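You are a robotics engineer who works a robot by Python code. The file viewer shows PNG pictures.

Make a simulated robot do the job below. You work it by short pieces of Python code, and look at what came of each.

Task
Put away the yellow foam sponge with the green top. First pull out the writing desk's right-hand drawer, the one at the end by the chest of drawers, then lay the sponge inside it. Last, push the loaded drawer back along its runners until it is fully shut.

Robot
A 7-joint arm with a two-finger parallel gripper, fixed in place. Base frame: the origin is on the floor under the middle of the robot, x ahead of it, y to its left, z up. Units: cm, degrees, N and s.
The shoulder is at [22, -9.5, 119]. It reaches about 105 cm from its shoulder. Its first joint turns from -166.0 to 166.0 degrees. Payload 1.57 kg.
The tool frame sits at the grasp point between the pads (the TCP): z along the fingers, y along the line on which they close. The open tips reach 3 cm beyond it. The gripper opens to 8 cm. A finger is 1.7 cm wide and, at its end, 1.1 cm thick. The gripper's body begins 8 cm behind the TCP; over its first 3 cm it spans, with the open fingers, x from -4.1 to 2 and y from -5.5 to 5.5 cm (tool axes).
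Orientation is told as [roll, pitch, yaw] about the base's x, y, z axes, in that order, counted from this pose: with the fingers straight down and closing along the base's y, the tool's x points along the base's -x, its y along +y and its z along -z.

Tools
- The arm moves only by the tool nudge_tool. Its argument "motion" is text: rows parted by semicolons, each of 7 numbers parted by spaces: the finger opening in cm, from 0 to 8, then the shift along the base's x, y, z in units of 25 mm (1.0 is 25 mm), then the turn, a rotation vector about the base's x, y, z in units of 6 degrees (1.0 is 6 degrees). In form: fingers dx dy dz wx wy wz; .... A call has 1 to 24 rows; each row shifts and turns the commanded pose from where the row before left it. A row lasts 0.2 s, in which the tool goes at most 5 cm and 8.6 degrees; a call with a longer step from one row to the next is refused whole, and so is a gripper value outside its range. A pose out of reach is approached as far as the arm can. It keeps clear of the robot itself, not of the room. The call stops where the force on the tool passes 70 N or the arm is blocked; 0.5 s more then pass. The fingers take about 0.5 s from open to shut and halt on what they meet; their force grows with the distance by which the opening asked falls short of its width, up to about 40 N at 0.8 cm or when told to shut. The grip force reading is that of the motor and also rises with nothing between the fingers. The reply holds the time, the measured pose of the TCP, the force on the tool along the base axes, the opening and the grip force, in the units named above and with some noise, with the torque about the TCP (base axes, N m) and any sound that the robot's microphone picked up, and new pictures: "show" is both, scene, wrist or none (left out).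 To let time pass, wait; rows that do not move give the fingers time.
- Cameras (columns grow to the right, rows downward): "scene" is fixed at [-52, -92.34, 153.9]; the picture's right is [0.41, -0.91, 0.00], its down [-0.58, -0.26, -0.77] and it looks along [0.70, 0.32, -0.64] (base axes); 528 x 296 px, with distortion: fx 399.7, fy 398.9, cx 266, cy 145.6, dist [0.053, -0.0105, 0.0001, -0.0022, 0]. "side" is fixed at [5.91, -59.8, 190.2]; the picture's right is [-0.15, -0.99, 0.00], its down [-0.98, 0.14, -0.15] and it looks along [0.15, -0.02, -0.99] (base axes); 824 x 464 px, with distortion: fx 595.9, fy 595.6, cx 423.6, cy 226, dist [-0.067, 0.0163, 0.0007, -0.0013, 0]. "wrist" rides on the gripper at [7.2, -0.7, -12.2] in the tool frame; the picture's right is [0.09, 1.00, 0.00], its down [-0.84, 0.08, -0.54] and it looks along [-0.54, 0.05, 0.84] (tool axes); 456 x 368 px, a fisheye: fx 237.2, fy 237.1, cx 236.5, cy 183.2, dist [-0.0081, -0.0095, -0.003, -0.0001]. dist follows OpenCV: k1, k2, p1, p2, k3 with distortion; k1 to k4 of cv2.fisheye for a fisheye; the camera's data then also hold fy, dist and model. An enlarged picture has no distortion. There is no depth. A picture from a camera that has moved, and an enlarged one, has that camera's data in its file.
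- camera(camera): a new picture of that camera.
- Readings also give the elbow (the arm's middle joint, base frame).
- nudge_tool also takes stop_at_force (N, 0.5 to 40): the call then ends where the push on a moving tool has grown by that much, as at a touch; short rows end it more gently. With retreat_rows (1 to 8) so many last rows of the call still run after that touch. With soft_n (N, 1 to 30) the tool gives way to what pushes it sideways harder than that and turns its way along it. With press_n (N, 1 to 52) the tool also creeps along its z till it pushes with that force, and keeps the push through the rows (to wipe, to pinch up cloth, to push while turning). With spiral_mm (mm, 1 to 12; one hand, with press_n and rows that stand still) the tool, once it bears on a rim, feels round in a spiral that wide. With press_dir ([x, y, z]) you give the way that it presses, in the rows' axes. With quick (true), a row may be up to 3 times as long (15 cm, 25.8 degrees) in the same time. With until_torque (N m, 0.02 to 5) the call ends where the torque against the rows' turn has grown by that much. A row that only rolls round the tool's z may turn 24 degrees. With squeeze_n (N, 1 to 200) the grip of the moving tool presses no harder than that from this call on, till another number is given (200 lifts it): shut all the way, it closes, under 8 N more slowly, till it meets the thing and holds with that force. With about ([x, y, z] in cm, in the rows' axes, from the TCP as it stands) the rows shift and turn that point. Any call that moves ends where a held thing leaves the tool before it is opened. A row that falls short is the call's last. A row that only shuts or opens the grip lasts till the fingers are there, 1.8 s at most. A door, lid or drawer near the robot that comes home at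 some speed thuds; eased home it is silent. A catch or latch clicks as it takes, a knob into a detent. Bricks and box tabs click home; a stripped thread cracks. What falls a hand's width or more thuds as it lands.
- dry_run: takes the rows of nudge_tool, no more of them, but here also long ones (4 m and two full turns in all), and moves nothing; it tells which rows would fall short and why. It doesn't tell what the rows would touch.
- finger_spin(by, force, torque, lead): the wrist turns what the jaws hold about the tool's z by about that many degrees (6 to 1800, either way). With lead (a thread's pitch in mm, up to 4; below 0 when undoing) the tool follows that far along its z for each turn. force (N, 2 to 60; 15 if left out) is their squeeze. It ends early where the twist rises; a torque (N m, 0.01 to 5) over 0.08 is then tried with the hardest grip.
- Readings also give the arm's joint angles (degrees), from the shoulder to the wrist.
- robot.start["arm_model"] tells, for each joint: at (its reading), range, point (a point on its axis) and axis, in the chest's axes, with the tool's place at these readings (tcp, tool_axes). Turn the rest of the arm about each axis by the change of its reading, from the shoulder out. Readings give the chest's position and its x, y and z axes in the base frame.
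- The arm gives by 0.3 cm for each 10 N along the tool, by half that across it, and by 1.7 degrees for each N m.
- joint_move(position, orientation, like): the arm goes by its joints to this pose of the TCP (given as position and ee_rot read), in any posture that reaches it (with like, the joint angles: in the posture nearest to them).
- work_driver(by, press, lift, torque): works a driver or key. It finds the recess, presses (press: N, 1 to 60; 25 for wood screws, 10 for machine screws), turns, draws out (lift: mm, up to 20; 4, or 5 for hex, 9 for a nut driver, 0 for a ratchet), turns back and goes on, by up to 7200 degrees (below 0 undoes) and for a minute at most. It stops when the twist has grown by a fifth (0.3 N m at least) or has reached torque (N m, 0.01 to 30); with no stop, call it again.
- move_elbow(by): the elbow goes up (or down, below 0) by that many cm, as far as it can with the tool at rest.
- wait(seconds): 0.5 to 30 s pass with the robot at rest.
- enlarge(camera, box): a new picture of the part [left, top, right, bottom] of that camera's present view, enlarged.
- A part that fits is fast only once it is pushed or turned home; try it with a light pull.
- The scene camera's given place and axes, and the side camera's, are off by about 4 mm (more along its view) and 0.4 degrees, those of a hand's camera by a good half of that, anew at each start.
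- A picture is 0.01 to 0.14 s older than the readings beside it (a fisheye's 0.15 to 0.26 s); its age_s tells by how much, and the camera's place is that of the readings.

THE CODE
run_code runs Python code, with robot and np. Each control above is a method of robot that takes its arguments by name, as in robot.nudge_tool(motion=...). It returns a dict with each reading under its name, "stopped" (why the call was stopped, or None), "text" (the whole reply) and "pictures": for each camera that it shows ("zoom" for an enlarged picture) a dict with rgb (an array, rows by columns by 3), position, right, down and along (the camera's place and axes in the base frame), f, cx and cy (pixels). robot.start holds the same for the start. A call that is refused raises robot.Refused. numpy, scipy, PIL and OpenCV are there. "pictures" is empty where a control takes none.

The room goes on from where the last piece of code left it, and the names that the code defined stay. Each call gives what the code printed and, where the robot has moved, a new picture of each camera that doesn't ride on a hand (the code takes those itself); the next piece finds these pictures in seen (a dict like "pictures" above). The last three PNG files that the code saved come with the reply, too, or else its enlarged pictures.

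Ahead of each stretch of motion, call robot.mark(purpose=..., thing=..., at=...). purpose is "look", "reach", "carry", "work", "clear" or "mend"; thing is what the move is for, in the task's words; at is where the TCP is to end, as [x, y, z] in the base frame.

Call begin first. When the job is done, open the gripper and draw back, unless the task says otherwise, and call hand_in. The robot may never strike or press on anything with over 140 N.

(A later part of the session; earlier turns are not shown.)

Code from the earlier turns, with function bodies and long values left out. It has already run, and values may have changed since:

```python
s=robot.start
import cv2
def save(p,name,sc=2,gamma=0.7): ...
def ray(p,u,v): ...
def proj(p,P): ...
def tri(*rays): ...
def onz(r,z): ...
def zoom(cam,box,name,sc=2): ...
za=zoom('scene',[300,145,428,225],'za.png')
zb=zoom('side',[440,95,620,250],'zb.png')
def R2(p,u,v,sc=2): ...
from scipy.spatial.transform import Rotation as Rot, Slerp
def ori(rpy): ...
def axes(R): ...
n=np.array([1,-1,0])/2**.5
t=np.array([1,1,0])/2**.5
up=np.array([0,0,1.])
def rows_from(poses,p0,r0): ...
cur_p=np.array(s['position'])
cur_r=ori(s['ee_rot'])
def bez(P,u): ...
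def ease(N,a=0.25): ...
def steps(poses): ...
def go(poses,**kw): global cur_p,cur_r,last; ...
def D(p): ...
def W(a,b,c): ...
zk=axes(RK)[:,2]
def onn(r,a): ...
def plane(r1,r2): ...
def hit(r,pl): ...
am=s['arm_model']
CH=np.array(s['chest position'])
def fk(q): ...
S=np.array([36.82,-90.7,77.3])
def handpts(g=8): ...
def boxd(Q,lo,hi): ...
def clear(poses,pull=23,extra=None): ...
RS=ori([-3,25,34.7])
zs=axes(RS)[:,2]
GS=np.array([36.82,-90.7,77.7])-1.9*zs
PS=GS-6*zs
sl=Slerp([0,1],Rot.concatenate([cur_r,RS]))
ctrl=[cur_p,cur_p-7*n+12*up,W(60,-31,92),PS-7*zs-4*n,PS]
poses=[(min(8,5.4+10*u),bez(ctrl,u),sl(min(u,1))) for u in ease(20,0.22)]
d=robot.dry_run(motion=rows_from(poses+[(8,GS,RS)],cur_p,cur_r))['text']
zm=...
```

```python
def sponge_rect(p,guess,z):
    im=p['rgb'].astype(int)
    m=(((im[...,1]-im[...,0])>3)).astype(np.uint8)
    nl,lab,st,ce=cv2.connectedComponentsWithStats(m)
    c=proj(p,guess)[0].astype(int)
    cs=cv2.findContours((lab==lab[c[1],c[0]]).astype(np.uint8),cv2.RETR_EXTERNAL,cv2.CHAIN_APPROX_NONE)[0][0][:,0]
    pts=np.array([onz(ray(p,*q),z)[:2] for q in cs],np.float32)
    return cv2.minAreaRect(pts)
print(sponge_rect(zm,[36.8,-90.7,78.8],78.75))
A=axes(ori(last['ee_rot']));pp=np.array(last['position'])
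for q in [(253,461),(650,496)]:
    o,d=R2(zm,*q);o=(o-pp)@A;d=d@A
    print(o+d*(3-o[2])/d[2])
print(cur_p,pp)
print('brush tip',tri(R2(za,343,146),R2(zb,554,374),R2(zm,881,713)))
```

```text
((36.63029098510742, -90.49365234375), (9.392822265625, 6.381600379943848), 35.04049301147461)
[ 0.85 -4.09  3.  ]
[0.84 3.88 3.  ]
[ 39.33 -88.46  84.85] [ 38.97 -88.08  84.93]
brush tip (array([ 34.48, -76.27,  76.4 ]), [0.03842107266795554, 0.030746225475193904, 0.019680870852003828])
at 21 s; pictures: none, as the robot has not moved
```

```python
cur_p=np.array(last['position'])
GS=np.array([36.66,-90.52,77.75])-1.9*zs
p0=cur_p.copy()
poses=[(8,p0+(GS-p0)*u,RS) for u in ease(5,0.35)]
print(clear(poses))
r=go(poses,show='none')
if not r['stopped'] and np.linalg.norm(r['wrist_force'])<4:
    r=go([(0,GS,RS)],show='none',squeeze_n=8)
w6=robot.camera(camera='wrist')['pictures']['wrist'];save(w6,'w6.png')
zn=zoom('scene',[350,130,440,200],'zn.png')
```

```text
{'desk': (0.35, 4), 'front': (32.43, 4), 'floor': (10.55, 4), 'knob': (34.81, 4), 'jug': (9.65, 4), 'bottle': (4.38, 4), 'brush': (1.43, 4), 'tin': (6.33, 4)}
t: 22.2
position: [37.14, -90.03, 79.44]
ee_rot: [-3.2, 25.0, 34.5]
wrist_force: [0.3, 0.1, -0.4]
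wrist_torque: [0.01, 0.01, 0.0]
width: 7.83
gripper_force: 0.0
joint angles: [57.8, 91.2, -49.8, 42.4, -130.7, -55.1, 80.4]
elbow: [42.28, -47.75, 115.68]
joints allow a turn about the tool's z of: [90.0, -260.0]
chest position: [22.16, -0.23, 118.88]
chest axes: [[1.0, 0.0, -0.0008], [0.0, 1.0, 0.0022], [0.0008, -0.0022, 1.0]]
t: 24.9
position: [37.17, -90.02, 79.46]
ee_rot: [-3.2, 25.2, 34.4]
wrist_force: [-0.2, -0.2, 0.7]
mean force: [-0.12, -0.17, 0.61]
wrist_torque: [0.0, -0.01, 0.05]
width: 5.23
gripper_force: 4.4
joint angles: [58.2, 90.7, -48.0, 42.2, -133.5, -54.8, 81.4]
elbow: [42.31, -48.06, 115.57]
joints allow a turn about the tool's z of: [90.0, -260.0]
chest position: [22.15, -0.23, 118.89]
chest axes: [[1.0, 0.0, -0.0008], [0.0, 1.0, 0.0022], [0.0008, -0.0022, 1.0]]
at 25 s; pictures: scene, side, w6.png, zn.png
```

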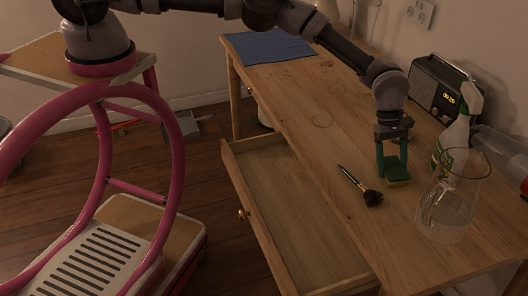

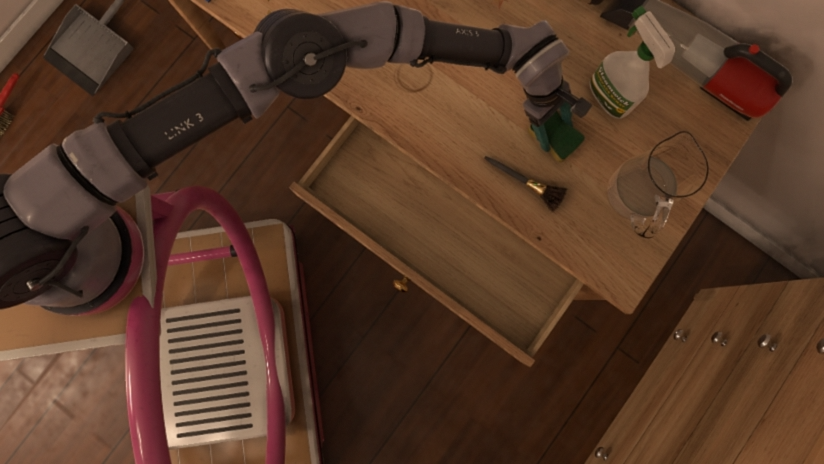

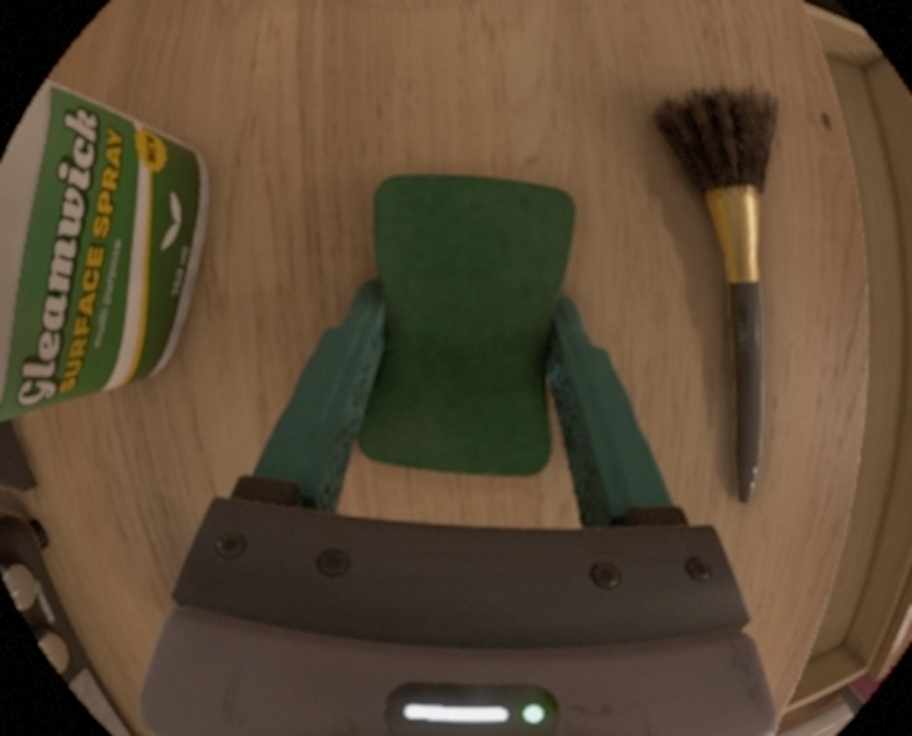

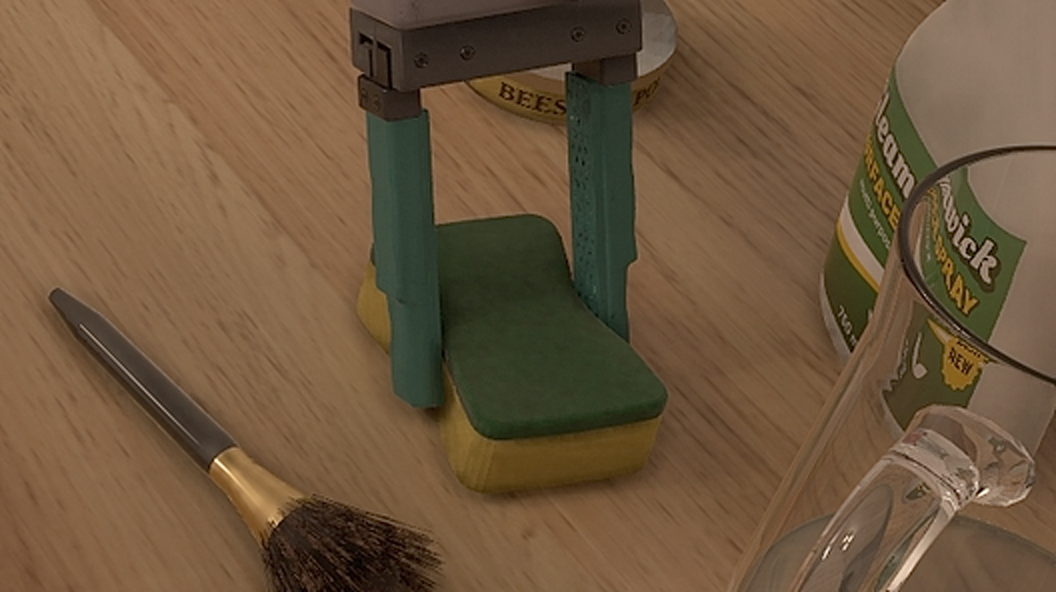

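```python
zo=zoom('scene',[210,120,290,170],'zo.png')
zp=zoom('side',[280,110,380,205],'zp.png')
RP=ori([-1.5,25,45]);zp_=axes(RP)[:,2]
# sponge corners in tool frame
A=axes(RS);u1=np.array([np.cos(np.radians(34.8)),np.sin(np.radians(34.8)),0]);u2=np.cross(up,u1)
SP=np.array([(np.array([36.66,-90.52,0])+a*u1+b*u2+c*up-GS)@A for a in(-4.7,0,4.7) for b in(-3.25,0,3.25) for c in(75.75,78.8)])
floor=65.6
PL=W(60.4,-30.5,GS[2]-75.75+floor)
PP=PL+1.2*up
sl=Slerp([0,1],Rot.concatenate([RS,RP]))
ctrl=[GS,GS+13*up,W(60,-31,90),PP+15*up,PP]
poses=[(0,bez(ctrl,u),sl(min(u,1))) for u in ease(18,0.3)]
print(steps(poses).max(0));print(clear(poses[2:],extra=SP))
for g,p,r in poses: print(D(p))
print(robot.dry_run(motion=rows_from(poses+[(8,PL,RP)],cur_p,cur_r))['text'])
```

```text
[4.3  0.77]
{'desk': (2.99, 0), 'front': (4.0, 15), 'floor': (1.12, 15), 'knob': (6.15, 13), 'jug': (8.09, 0), 'bottle': (5.44, 0), 'brush': (1.46, 1), 'tin': (4.75, 0)}
[ 89.97 -37.28  79.85]
[ 89.83 -37.25  80.92]
[ 89.26 -37.13  82.51]
[ 87.87 -36.83  84.37]
[ 85.32 -36.29  86.19]
[ 81.52 -35.47  87.59]
[ 77.37 -34.57  88.25]
[ 73.26 -33.66  88.24]
[ 69.49 -32.81  87.62]
[ 66.29 -32.06  86.44]
[ 63.79 -31.46  84.71]
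[ 62.03 -31.01  82.43]
[ 60.97 -30.71  79.58]
[ 60.55 -30.57  76.74]
[ 60.42 -30.52  74.21]
[ 60.4  -30.5   72.23]
[ 60.4  -30.5   70.96]
[ 60.4  -30.5   70.52]
every row is in reach
at 25 s; pictures: scene, side, zo.png, zp.png
```

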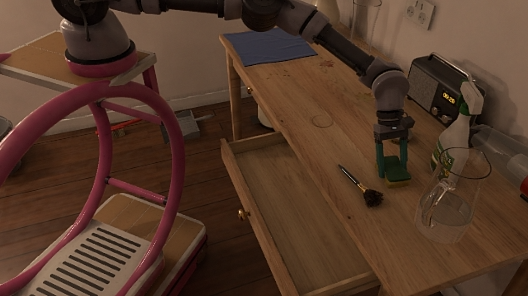

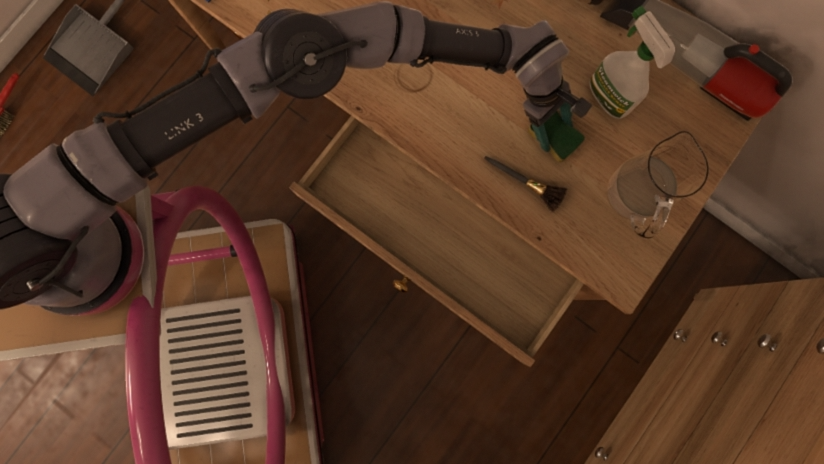

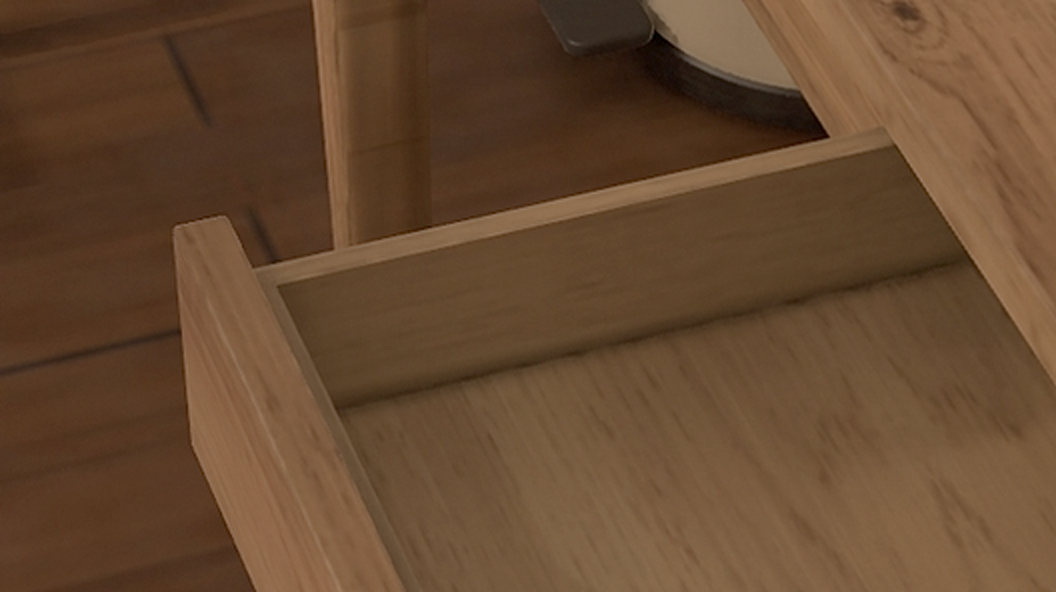

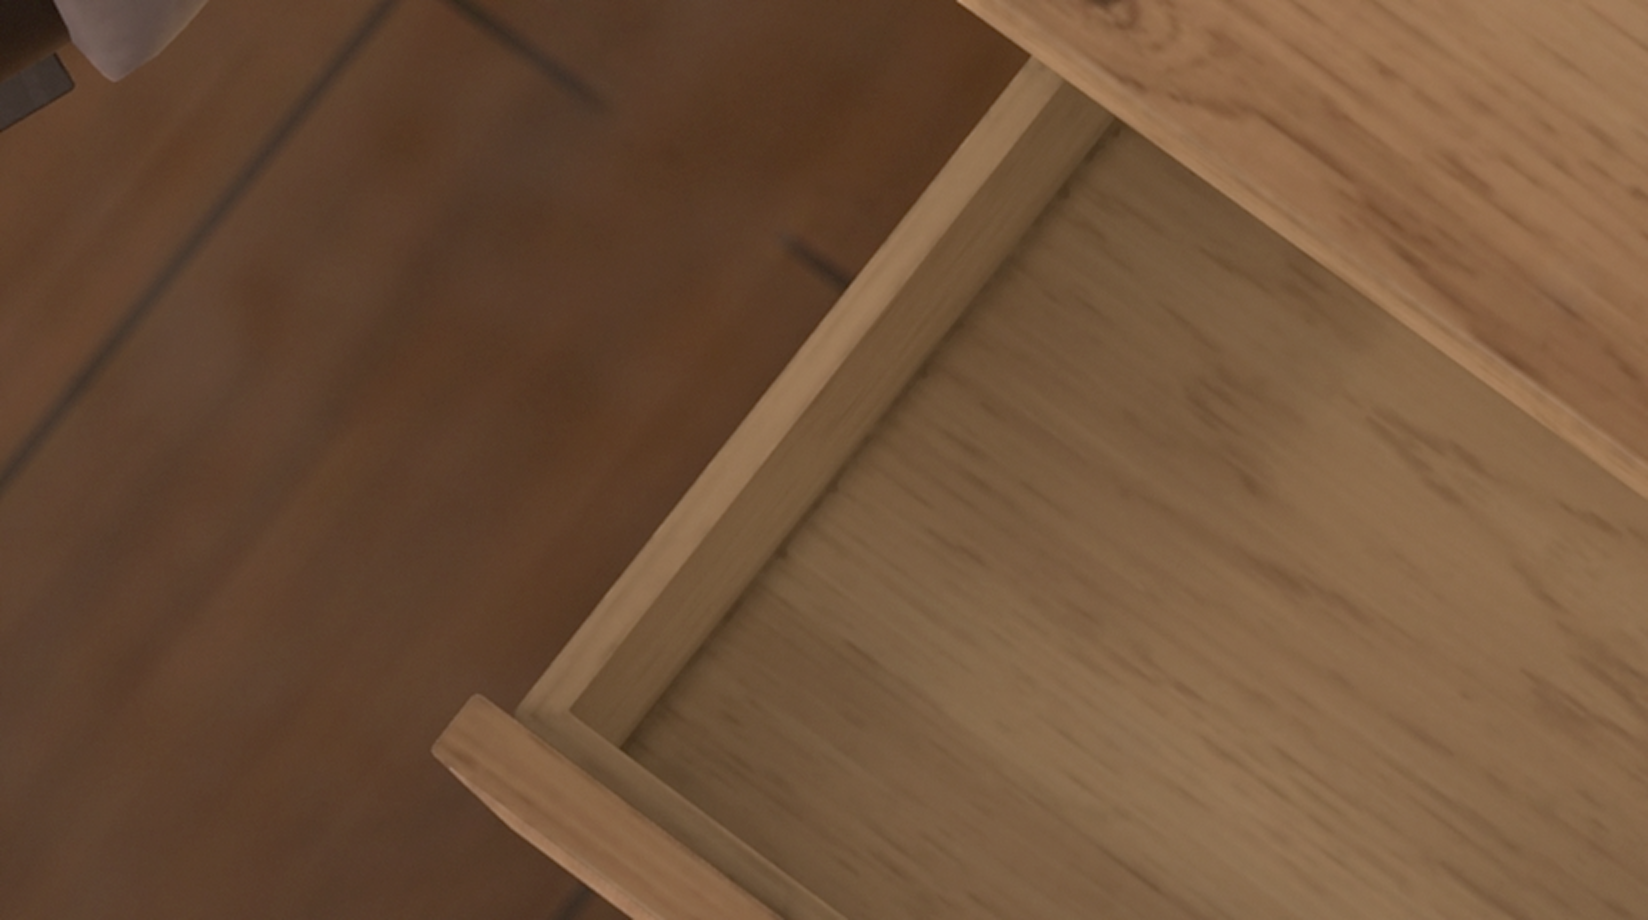

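```python
pl=plane(R2(zp,622,745),R2(zp,1118,120))
f1,f2=D(hit(R2(zo,340,409),pl)),D(hit(R2(zo,968,261),pl));print(f1,f2)
print(D(tri(R2(zp,568,711),R2(zo,276,286))[0]),D(tri(R2(zp,782,553),R2(zo,495,374))[0]),D(tri(R2(zp,1205,400),R2(zo,832,428))[0]))
floor=(f1[2]+f2[2])/2;assert 65<floor<66.5
PL=W(60.8,-30.5,GS[2]-75.75+floor)
PP=PL+0.8*up
ctrl=[GS,GS+14*up,W(61,-31,90),PP+15*up,PP]
poses=[(0,bez(ctrl,u),sl(min(u,1))) for u in ease(18,0.3)]
print(steps(poses).max(0));print(clear(poses[2:],extra=SP))
robot.mark(purpose='carry',thing="yellow foam sponge with the green top",at=[float(x) for x in PL])
r=go(poses,show='none',squeeze_n=6)
w7=robot.camera(camera='wrist')['pictures']['wrist'];save(w7,'w7.png')
zq=zoom('scene',[235,160,335,240],'zq.png')
zr=zoom('side',[380,180,500,300],'zr.png')
```

```text
[54.82 -2.18 65.38] [74.36 -2.23 65.28]
[53.19 -2.25 70.46] [59.28 -2.42 65.53] [67.7  -7.78 65.24]
[4.19 0.77]
{'desk': (3.2, 0), 'front': (3.7, 15), 'floor': (0.45, 15), 'knob': (6.55, 14), 'jug': (8.09, 0), 'bottle': (5.42, 0), 'brush': (1.76, 1), 'tin': (4.74, 0)}
t: 29.0
position: [21.37, -64.55, 69.92]
ee_rot: [-1.8, 25.3, 45.1]
wrist_force: [-0.5, 0.8, 0.0]
wrist_torque: [-0.01, 0.01, 0.01]
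width: 5.23
gripper_force: 5.0
joint angles: [75.0, 72.4, -9.5, 106.3, -145.8, 20.4, 13.2]
elbow: [32.33, -51.11, 128.18]
joints allow a turn about the tool's z of: [250.0, -210.0]
chest position: [22.14, -0.2, 118.89]
chest axes: [[1.0, 0.0, -0.0007], [0.0, 1.0, 0.0019], [0.0007, -0.0019, 1.0]]
at 29 s; pictures: scene, side, w7.png, zq.png, zr.png
```

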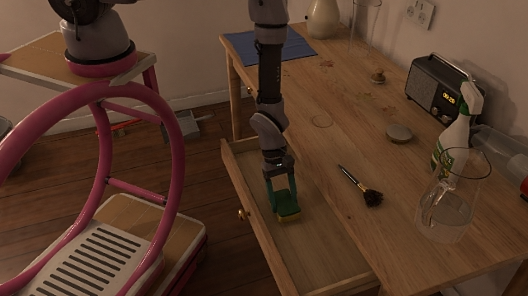

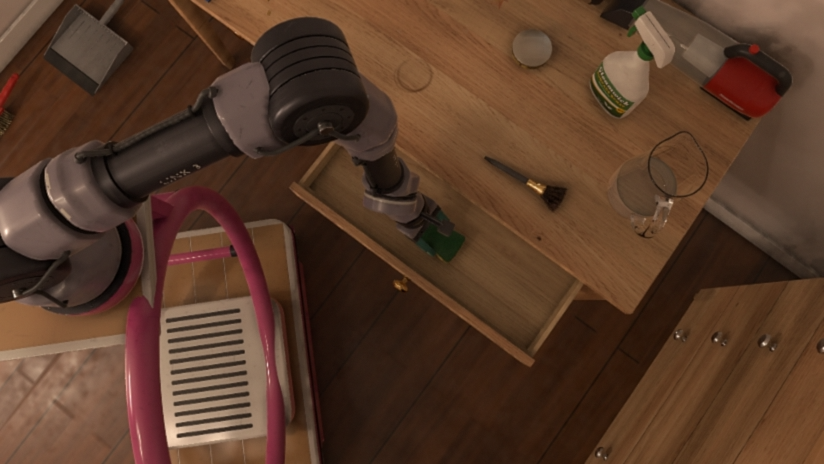

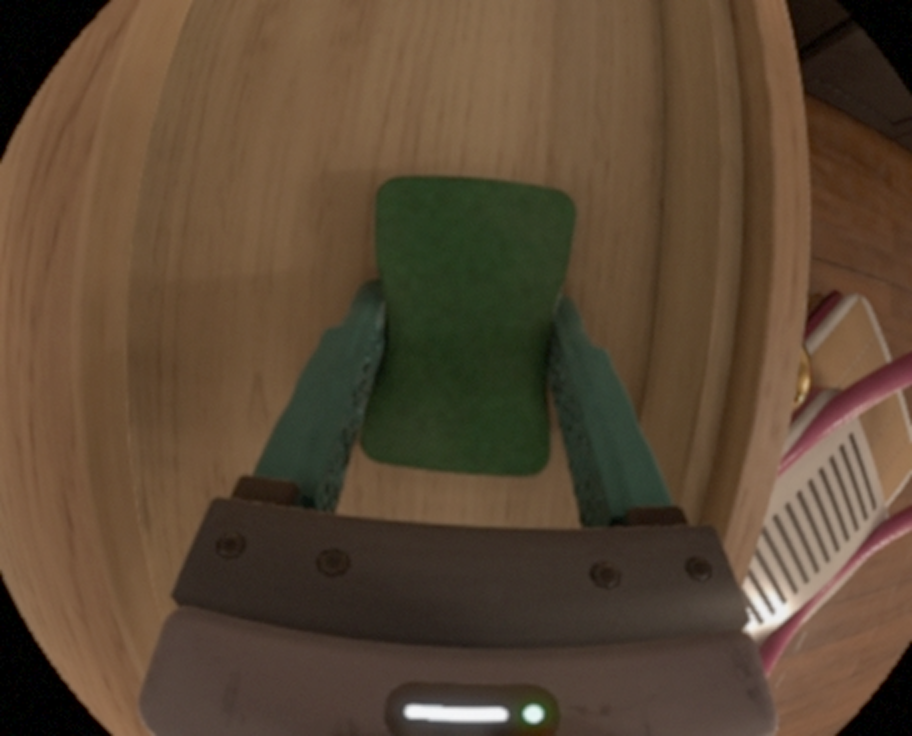

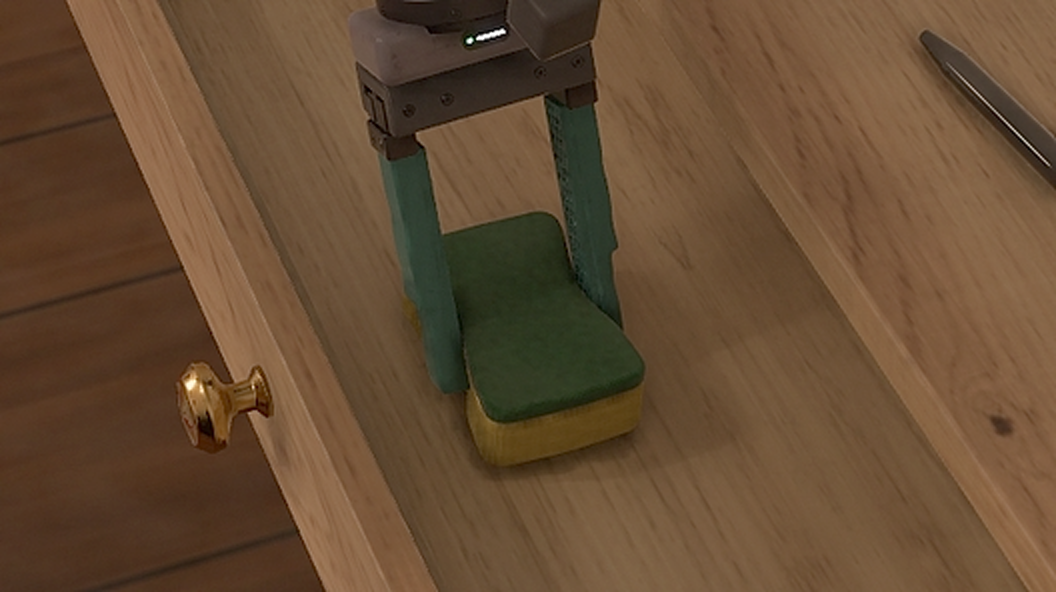

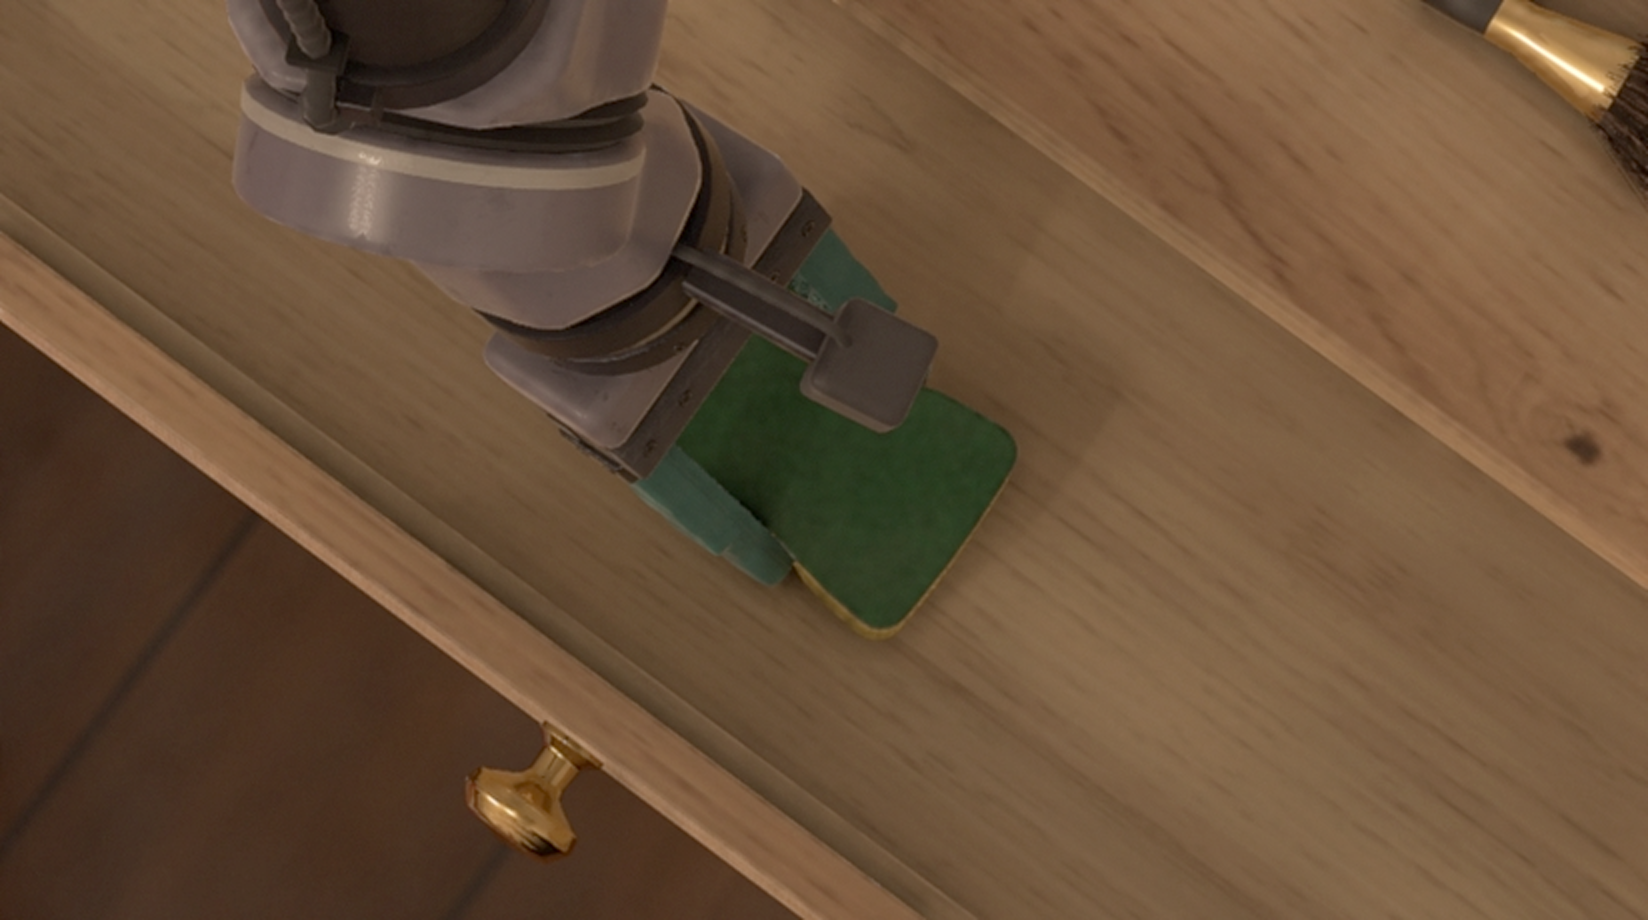

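```python
p0=cur_p.copy()
r=go([(0,p0-0.5*up,RP),(0,p0-0.9*up,RP)],show='none',stop_at_force=3)
robot.mark(purpose='clear',thing="yellow foam sponge with the green top",at=[float(x) for x in cur_p])
r=go([(8,cur_p,cur_r)],show='none')
w8=robot.camera(camera='wrist')['pictures']['wrist'];save(w8,'w8.png')
print('knob face',D(tri(R2(zq,187,412),R2(zr,505,826))[0]),tri(R2(zq,187,412),R2(zr,505,826))[1],'centre',D(tri(R2(zq,206,407),R2(zr,522,811))[0]))
zq2=zoom('scene',[235,160,335,240],'zq2.png')
RQ=ori([0,-50,-45]);AQ=axes(RQ)
off=AQ@np.array([-.8,0,3]);print(D(off))
Q0=W(47.6-1.8,-30.85,68.5)-off
sl=Slerp([0,1],Rot.concatenate([cur_r,RQ]))
ctrl=[cur_p,cur_p+13*up,W(48,-30.8,86),Q0-3*n+9*up,Q0]
def sm(u,a,b):
    x=np.clip((u-a)/(b-a),0,1);return x
N=20
us=ease(N,0.25);vs=np.concatenate([[0,0,0],ease(N-3,0.2)])
poses=[(8*(1-sm(u,.2,.7)),bez(ctrl,u),sl(min(v,1))) for u,v in zip(us,vs)]
print(steps(poses).max(0));print(clear(poses[1:]))
for g,p,r in poses: print(round(g,1),D(p+3*axes(r)[:,2]))
print(robot.dry_run(motion=rows_from(poses+[(0,Q0+12*n,RQ),(0,Q0+25.5*n,RQ)],cur_p,cur_r))['text'])
```

```text
t: 29.9
position: [21.43, -64.59, 69.04]
ee_rot: [-1.8, 25.2, 45.1]
wrist_force: [0.2, 0.2, 2.1]
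wrist_torque: [0.0, -0.01, 0.01]
width: 5.23
gripper_force: 4.4
joint angles: [75.2, 73.5, -9.3, 105.4, -145.8, 20.6, 13.1]
elbow: [32.5, -51.02, 127.4]
joints allow a turn about the tool's z of: [250.0, -210.0]
chest position: [22.14, -0.19, 118.89]
chest axes: [[1.0, 0.0, -0.0007], [0.0, 1.0, 0.0019], [0.0007, -0.0019, 1.0]]
t: 30.6
position: [21.45, -64.57, 69.01]
ee_rot: [-1.8, 25.2, 45.1]
wrist_force: [0.3, -0.2, -0.5]
mean force: [-0.12, 0.28, 0.93]
wrist_torque: [0.02, 0.0, -0.01]
width: 8.02
gripper_force: 0.0
joint angles: [75.1, 73.5, -9.3, 105.4, -145.7, 20.6, 13.1]
elbow: [32.27, -51.09, 127.53]
joints allow a turn about the tool's z of: [250.0, -210.0]
chest position: [22.14, -0.2, 118.89]
chest axes: [[1.0, 0.0, -0.0007], [0.0, 1.0, 0.0019], [0.0007, -0.0019, 1.0]]
knob face [ 47.65 -30.68  68.11] [0.12206616980114081, 0.12206616980116235] centre [ 48.29 -30.83  68.28]
[ 2.81 -0.   -1.32]
[2.49 8.17]
{'desk': (3.34, 0), 'front': (1.5, 3), 'floor': (1.5, 0), 'knob': (1.67, 18), 'jug': (25.33, 2), 'bottle': (34.35, 0), 'brush': (9.88, 0), 'tin': (29.76, 0)}
8.0 [ 60.88 -31.77  66.57]
8.0 [ 60.83 -31.77  67.58]
8.0 [ 60.62 -31.77  69.15]
8.0 [ 60.1  -31.76  71.14]
8.0 [ 59.11 -31.69  73.32]
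7.5 [ 57.68 -31.58  75.26]
6.4 [ 56.01 -31.42  76.69]
5.3 [ 54.2  -31.28  77.66]
4.3 [ 52.32 -31.15  78.17]
3.2 [ 50.47 -31.04  78.24]
2.1 [ 48.74 -30.94  77.88]
1.1 [ 47.2  -30.86  77.14]
0.0 [ 45.93 -30.8   76.04]
0.0 [ 44.99 -30.76  74.61]
0.0 [ 44.44 -30.74  72.91]
0.0 [ 44.35 -30.74  71.19]
0.0 [ 44.6  -30.77  69.78]
0.0 [ 44.93 -30.81  68.74]
0.0 [ 45.19 -30.84  68.1 ]
0.0 [ 45.29 -30.85  67.89]
would fall short: row 17, 18, 19, 20, 21 (row 17: joint 1, 5 at its end (1 is at the shoulder); short by 1.5 cm and 8.0 degrees; another posture of the arm reaches the last pose)
at 31 s; pictures: scene, side, w8.png, zq2.png
```

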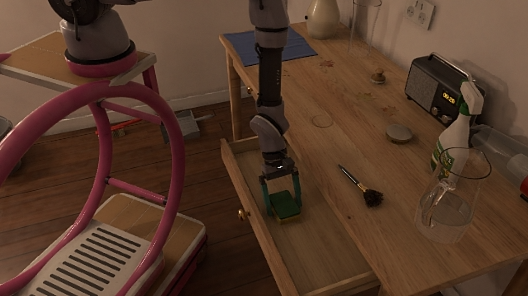

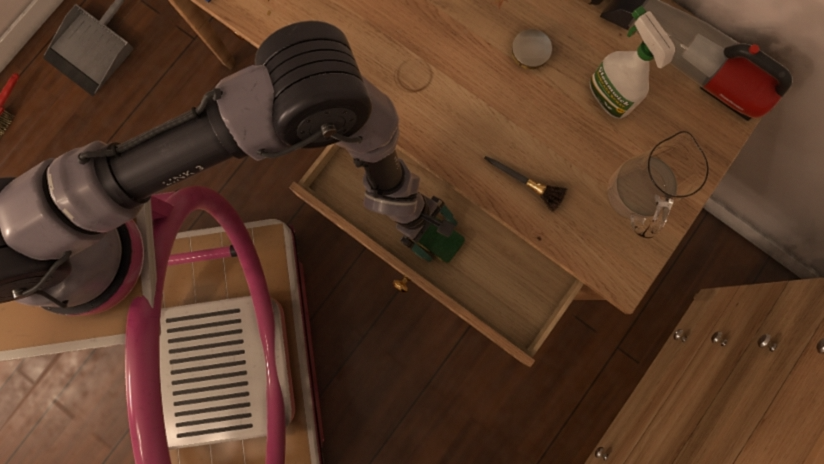

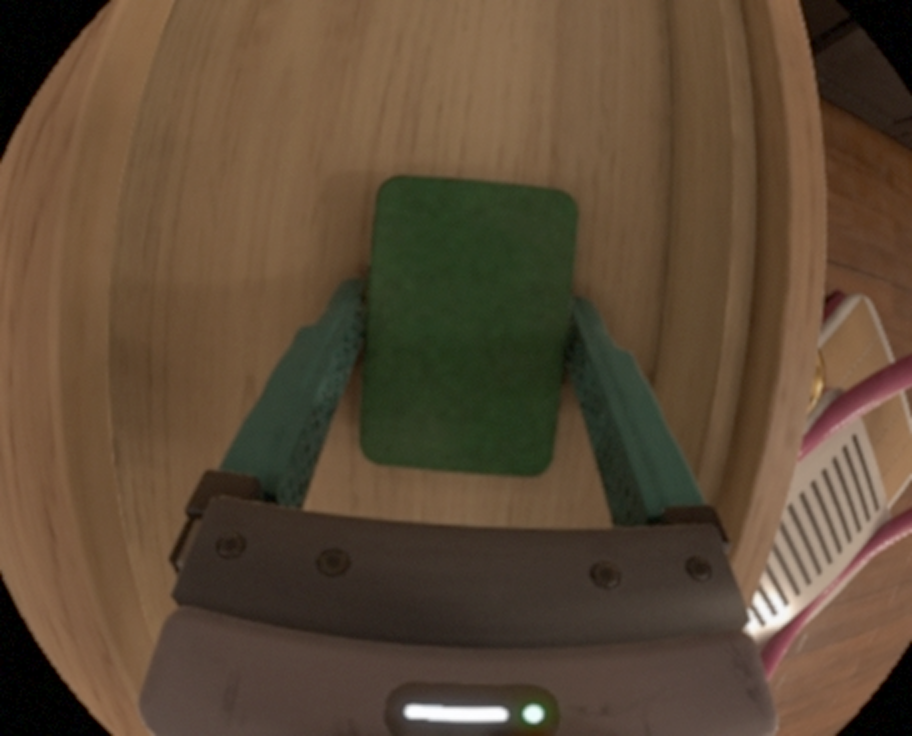

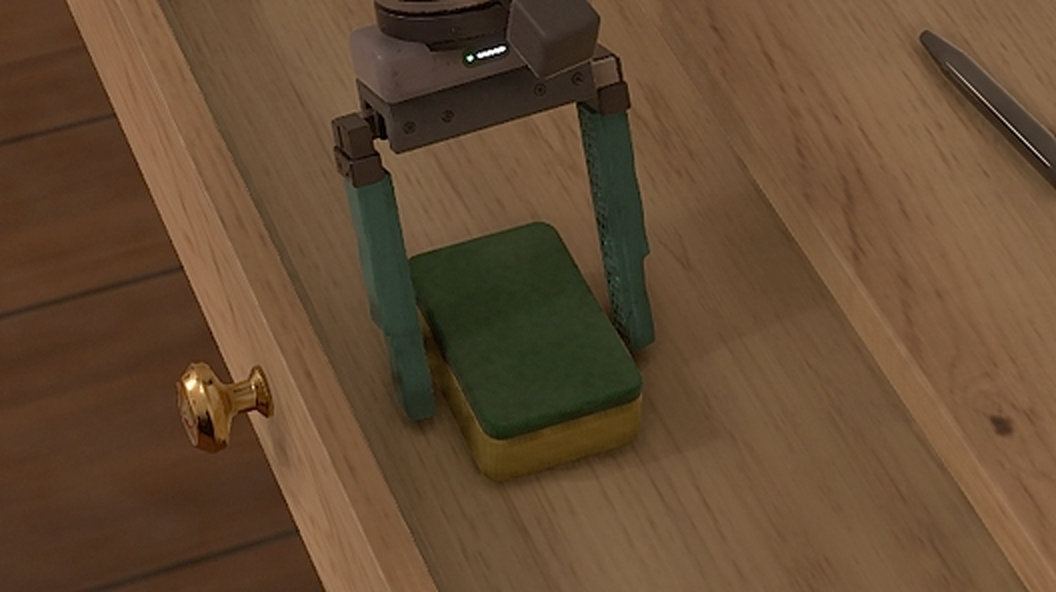

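```python
tipc=np.array([(x,y,3) for x in(-.75,.75) for y in(-1.0,1.0)])
def plan(RQ):
    AQ=axes(RQ)
    X=tipc@AQ.T;dn=X@n;wt=np.exp((dn-dn.max())/0.1);off=(X*wt[:,None]).sum(0)/wt.sum()
    Q0=W(47.6-1.8,-30.85,68.4)-off
    sl=Slerp([0,1],Rot.concatenate([cur_r,RQ]))
    ang=np.degrees((RQ*cur_r.inv()).magnitude())
    N=int(max(14,np.ceil(ang/0.8/8.3)+3))
    ctrl=[cur_p,cur_p+15*up,W(48,-30.8,86),Q0-3*n+9*up,Q0]
    us=ease(N,0.25);vs=np.concatenate([[0,0,0],ease(N-3,0.2)])
    return [(8*(1-sm(u,.2,.7)),bez(ctrl,u),sl(min(v,1))) for u,v in zip(us,vs)],Q0,ang
for rpy in [(0,-30,-45),(0,-40,-45),(-20,-35,-45),(-30,-35,-45),(0,-45,-70),(0,-50,-90),(-35,0,45),(-45,0,45),(-35,15,45),(-35,25,45),(-45,25,45),(-35,35,45)]:
    R=ori(rpy);ps,Q0,ang=plan(R)
    if len(ps)>22: print(rpy,'long');continue
    print(rpy,round(ang),D(axes(R)[:,2]),robot.dry_run(motion=rows_from(ps+[(0,Q0+12*n,R),(0,Q0+25.5*n,R)],cur_p,cur_r))['text'])
```

```text
(0, -30, -45) 102 [ 0.5  -0.   -0.87] every row is in reach
(0, -40, -45) 107 [ 0.64 -0.   -0.77] every row is in reach
(-20, -35, -45) 107 [ 0.54 -0.34 -0.77] would fall short: row 15, 16, 17, 18, 19, 20, 21, 22 (row 15: joint 1, 5 at its end (1 is at the shoulder); short by 1.1 cm and 4.0 degrees; another posture of the arm reaches the last pose)
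(-30, -35, -45) 109 [ 0.5  -0.5  -0.71] would fall short: row 12, 13, 14, 15, 16, 17, 18, 19, 20, 21, 22 (row 12: joint 5 at its end (1 is at the shoulder); short by 0.6 cm and 3.0 degrees; another posture of the arm reaches the last pose)
(0, -45, -70) long
(0, -50, -90) long
(-35, 0, 45) 42 [ 0.57 -0.   -0.82] every row is in reach
(-45, 0, 45) 50 [ 0.71  0.   -0.71] would fall short: row 11, 12, 13, 14, 15 (row 11: joint 1, 5 at its end (1 is at the shoulder); short by 1.0 cm and 2.0 degrees; another posture of the arm reaches the last pose)
(-35, 15, 45) 35 [ 0.57 -0.21 -0.79] would fall short: row 10, 11, 12, 13, 14, 15 (row 10: joint 1, 5 at its end (1 is at the shoulder); short by 1.0 cm and 2.0 degrees; another posture of the arm reaches the last pose)
(-35, 25, 45) 34 [ 0.57 -0.35 -0.74] would fall short: row 8, 9, 10, 11, 12, 13, 14, 15, 16 (row 8: joint 5 at its end (1 is at the shoulder); short by 1.3 cm and 2.0 degrees; another posture of the arm reaches the last pose)
(-45, 25, 45) 44 [ 0.71 -0.3  -0.64] would fall short: row 8, 9, 10, 11, 12, 13, 14, 15, 16 (row 8: joint 5 at its end (1 is at the shoulder); short by 2.6 cm and 5.0 degrees; another posture of the arm reaches the last pose)
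(-35, 35, 45) 35 [ 0.57 -0.47 -0.67] would fall short: row 8, 9, 10, 11, 12, 13, 14, 15, 16 (row 8: joint 5 at its end (1 is at the shoulder); short by 2.8 cm and 4.0 degrees; another posture of the arm reaches the last pose)
at 31 s; pictures: scene, side
```

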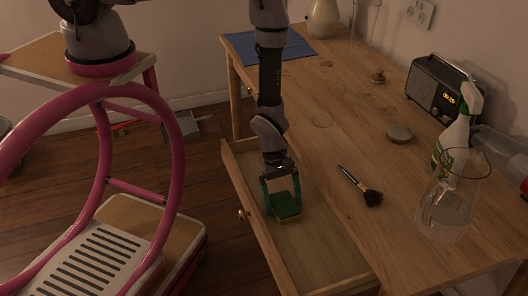

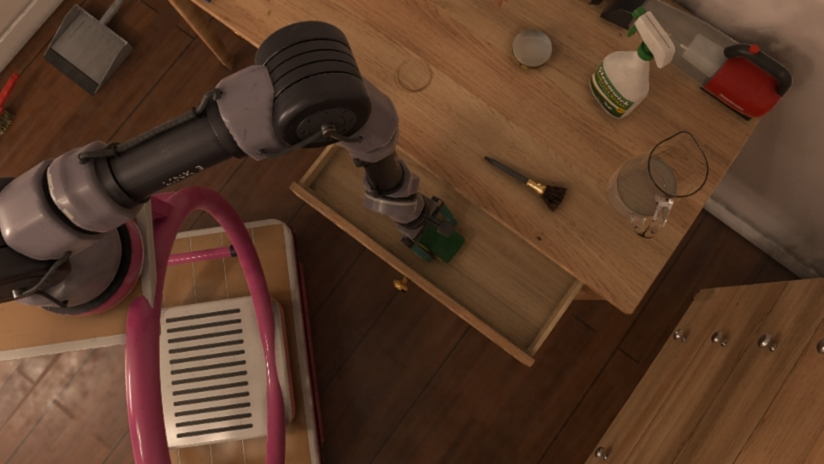

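```python
from scipy.optimize import least_squares
lo=np.array(am['range'])[:,0];hi=np.array(am['range'])[:,1]
def ik(p,R,q0,q3=None,bounded=True):
    A=axes(R)
    def f(q):
        pp,AA,_,_=fk(q)
        e=[*(pp-p),*(Rot.from_matrix(AA@A.T).as_rotvec(degrees=True))]
        return np.array(e+list(0.002*(q-q0))+([0.05*(q[2]-q3)] if q3 is not None else []))
    r=least_squares(f,np.clip(q0,lo+1e-3,hi-1e-3) if bounded else q0,bounds=(lo,hi) if bounded else (-np.inf,np.inf))
    return r.x
q0=np.array(last['joint angles'])
for rpy in [(0,-35,-45),(10,-35,-45),(20,-35,-45),(30,-35,-45),(-35,-15,45),(-35,-25,45)]:
    R=ori(rpy);ps,Q0,ang=plan(R);q=q0.copy();Qs=[]
    for g,p,r in ps[::2]+[(0,Q0+a*n,R) for a in(0,8,16,25)]:
        q=ik(p,r,q,q3=q0[2]);Qs.append(q)
    Qs=np.array(Qs);print(rpy,round(ang),D(axes(R)[:,2]),'\n',Qs[-4].round(),Qs[-1].round(),'j5 min',Qs[:,4].min().round(),'j3',Qs[:,2].min().round(),Qs[:,2].max().round())
```

```text
(0, -35, -45) 104 [ 0.57 -0.   -0.82] 
 [ 159.   85.   36.  116. -164.   10.   52.] [ 125.   85.   37.   98. -164.   12.   80.] j5 min -164.0 j3 -9.0 39.0
(10, -35, -45) 104 [ 0.56  0.17 -0.81] 
 [115.  74.  -9. 110. -71. -53.  22.] [ 90.  77.  -9.  93. -67. -48.  48.] j5 min -164.0 j3 -9.0 13.0
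(20, -35, -45) 104 [ 0.54  0.34 -0.77] 
 [116.  76.  -9. 103. -89. -57.  40.] [ 93.  79.  -9.  85. -82. -57.  65.] j5 min -158.0 j3 -9.0 -9.0
(30, -35, -45) 105 [ 0.5   0.5  -0.71] 
 [ 116.   79.   -9.   94. -102.  -66.   56.] [ 95.  83.  -9.  74. -91. -69.  80.] j5 min -143.0 j3 -10.0 -9.0
(-35, -15, 45) 52 [ 0.57  0.21 -0.79] 
 [116.  75.  -9. 108. -76. -54. -55.] [ 91.  78.  -9.  90. -71. -51. -30.] j5 min -164.0 j3 -9.0 29.0
(-35, -25, 45) 60 [ 0.57  0.35 -0.74] 
 [117.  77.  -9. 101. -89. -60. -35.] [ 94.  81.  -9.  83. -80. -60. -12.] j5 min -164.0 j3 -9.0 24.0
at 31 s; pictures: none, as the robot has not moved
```

```python
RQ=ori([25,-37,-48])
print(D(axes(RQ)[:,1]),D(axes(RQ)[:,2]))
tipc=np.array([(-.8,-0.3*np.sign(-(axes(RQ)[:,1]@n)),3)])
poses,Q0,ang=plan(RQ)
print(ang,len(poses),steps(poses).max(0),clear(poses[1:]),D(Q0))
print('at shut',clear([(0,Q0+24.9*n,RQ)],pull=0))
q=q0.copy();Qs=[]
for g,p,r in poses:
    q=ik(p,r,q,q3=q0[2]);Qs.append(q)
print(np.array(Qs)[:,4].round())
d=robot.dry_run(motion=rows_from(poses+[(0,Q0+12*n,RQ),(0,Q0+25.5*n,RQ)],cur_p,cur_r))['text'];print(d)
c=clear(poses[1:])
if 'every row' in d and min(v[0] for v in c.values())>1.2:
    robot.mark(purpose='reach',thing="knob of the loaded drawer",at=[float(x) for x in Q0])
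    r=go(poses,show='none',squeeze_n=20)
    w9=robot.camera(camera='wrist')['pictures']['wrist'];save(w9,'w9.png')
    zq=zoom('scene',[205,160,315,240],'zq.png')
    zr=zoom('side',[350,205,490,320],'zr.png')
```

```text
[-0.21  0.92  0.34] [ 0.57  0.39 -0.72]
107.44361960913476 20 [2.59 7.87] {'desk': (3.34, 0), 'front': (1.76, 3), 'floor': (1.69, 0), 'knob': (1.49, 18), 'jug': (25.27, 2), 'bottle': (34.33, 0), 'brush': (9.88, 0), 'tin': (29.81, 0)} [ 43.4  -31.72  70.19]
at shut {'desk': (1.55, 0), 'front': (2.79, 0), 'floor': (4.02, 0), 'knob': (-0.41, 0), 'jug': (17.74, 0), 'bottle': (30.21, 0), 'brush': (7.83, 0), 'tin': (26.06, 0)}
[-143. -142. -142. -141. -140. -142. -152. -134. -110. -111. -111. -109.
 -108. -106. -103. -100.  -97.  -95.  -93.  -92.]
every row is in reach
t: 35.0
position: [8.15, -53.3, 70.1]
ee_rot: [25.2, -36.9, -48.5]
wrist_force: [-0.4, 0.0, 0.9]
wrist_torque: [0.01, 0.0, -0.04]
width: 0.0
gripper_force: 10.7
joint angles: [131.1, 77.3, 6.5, 98.8, -114.5, -47.0, 51.6]
elbow: [-6.38, -42.44, 124.58]
joints allow a turn about the tool's z of: [120.0, -250.0]
chest position: [22.07, -0.22, 119.11]
chest axes: [[1.0, 0.0, -0.0003], [0.0, 1.0, 0.0017], [0.0003, -0.0017, 1.0]]
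at 35 s; pictures: scene, side, w9.png, zq.png, zr.png
```

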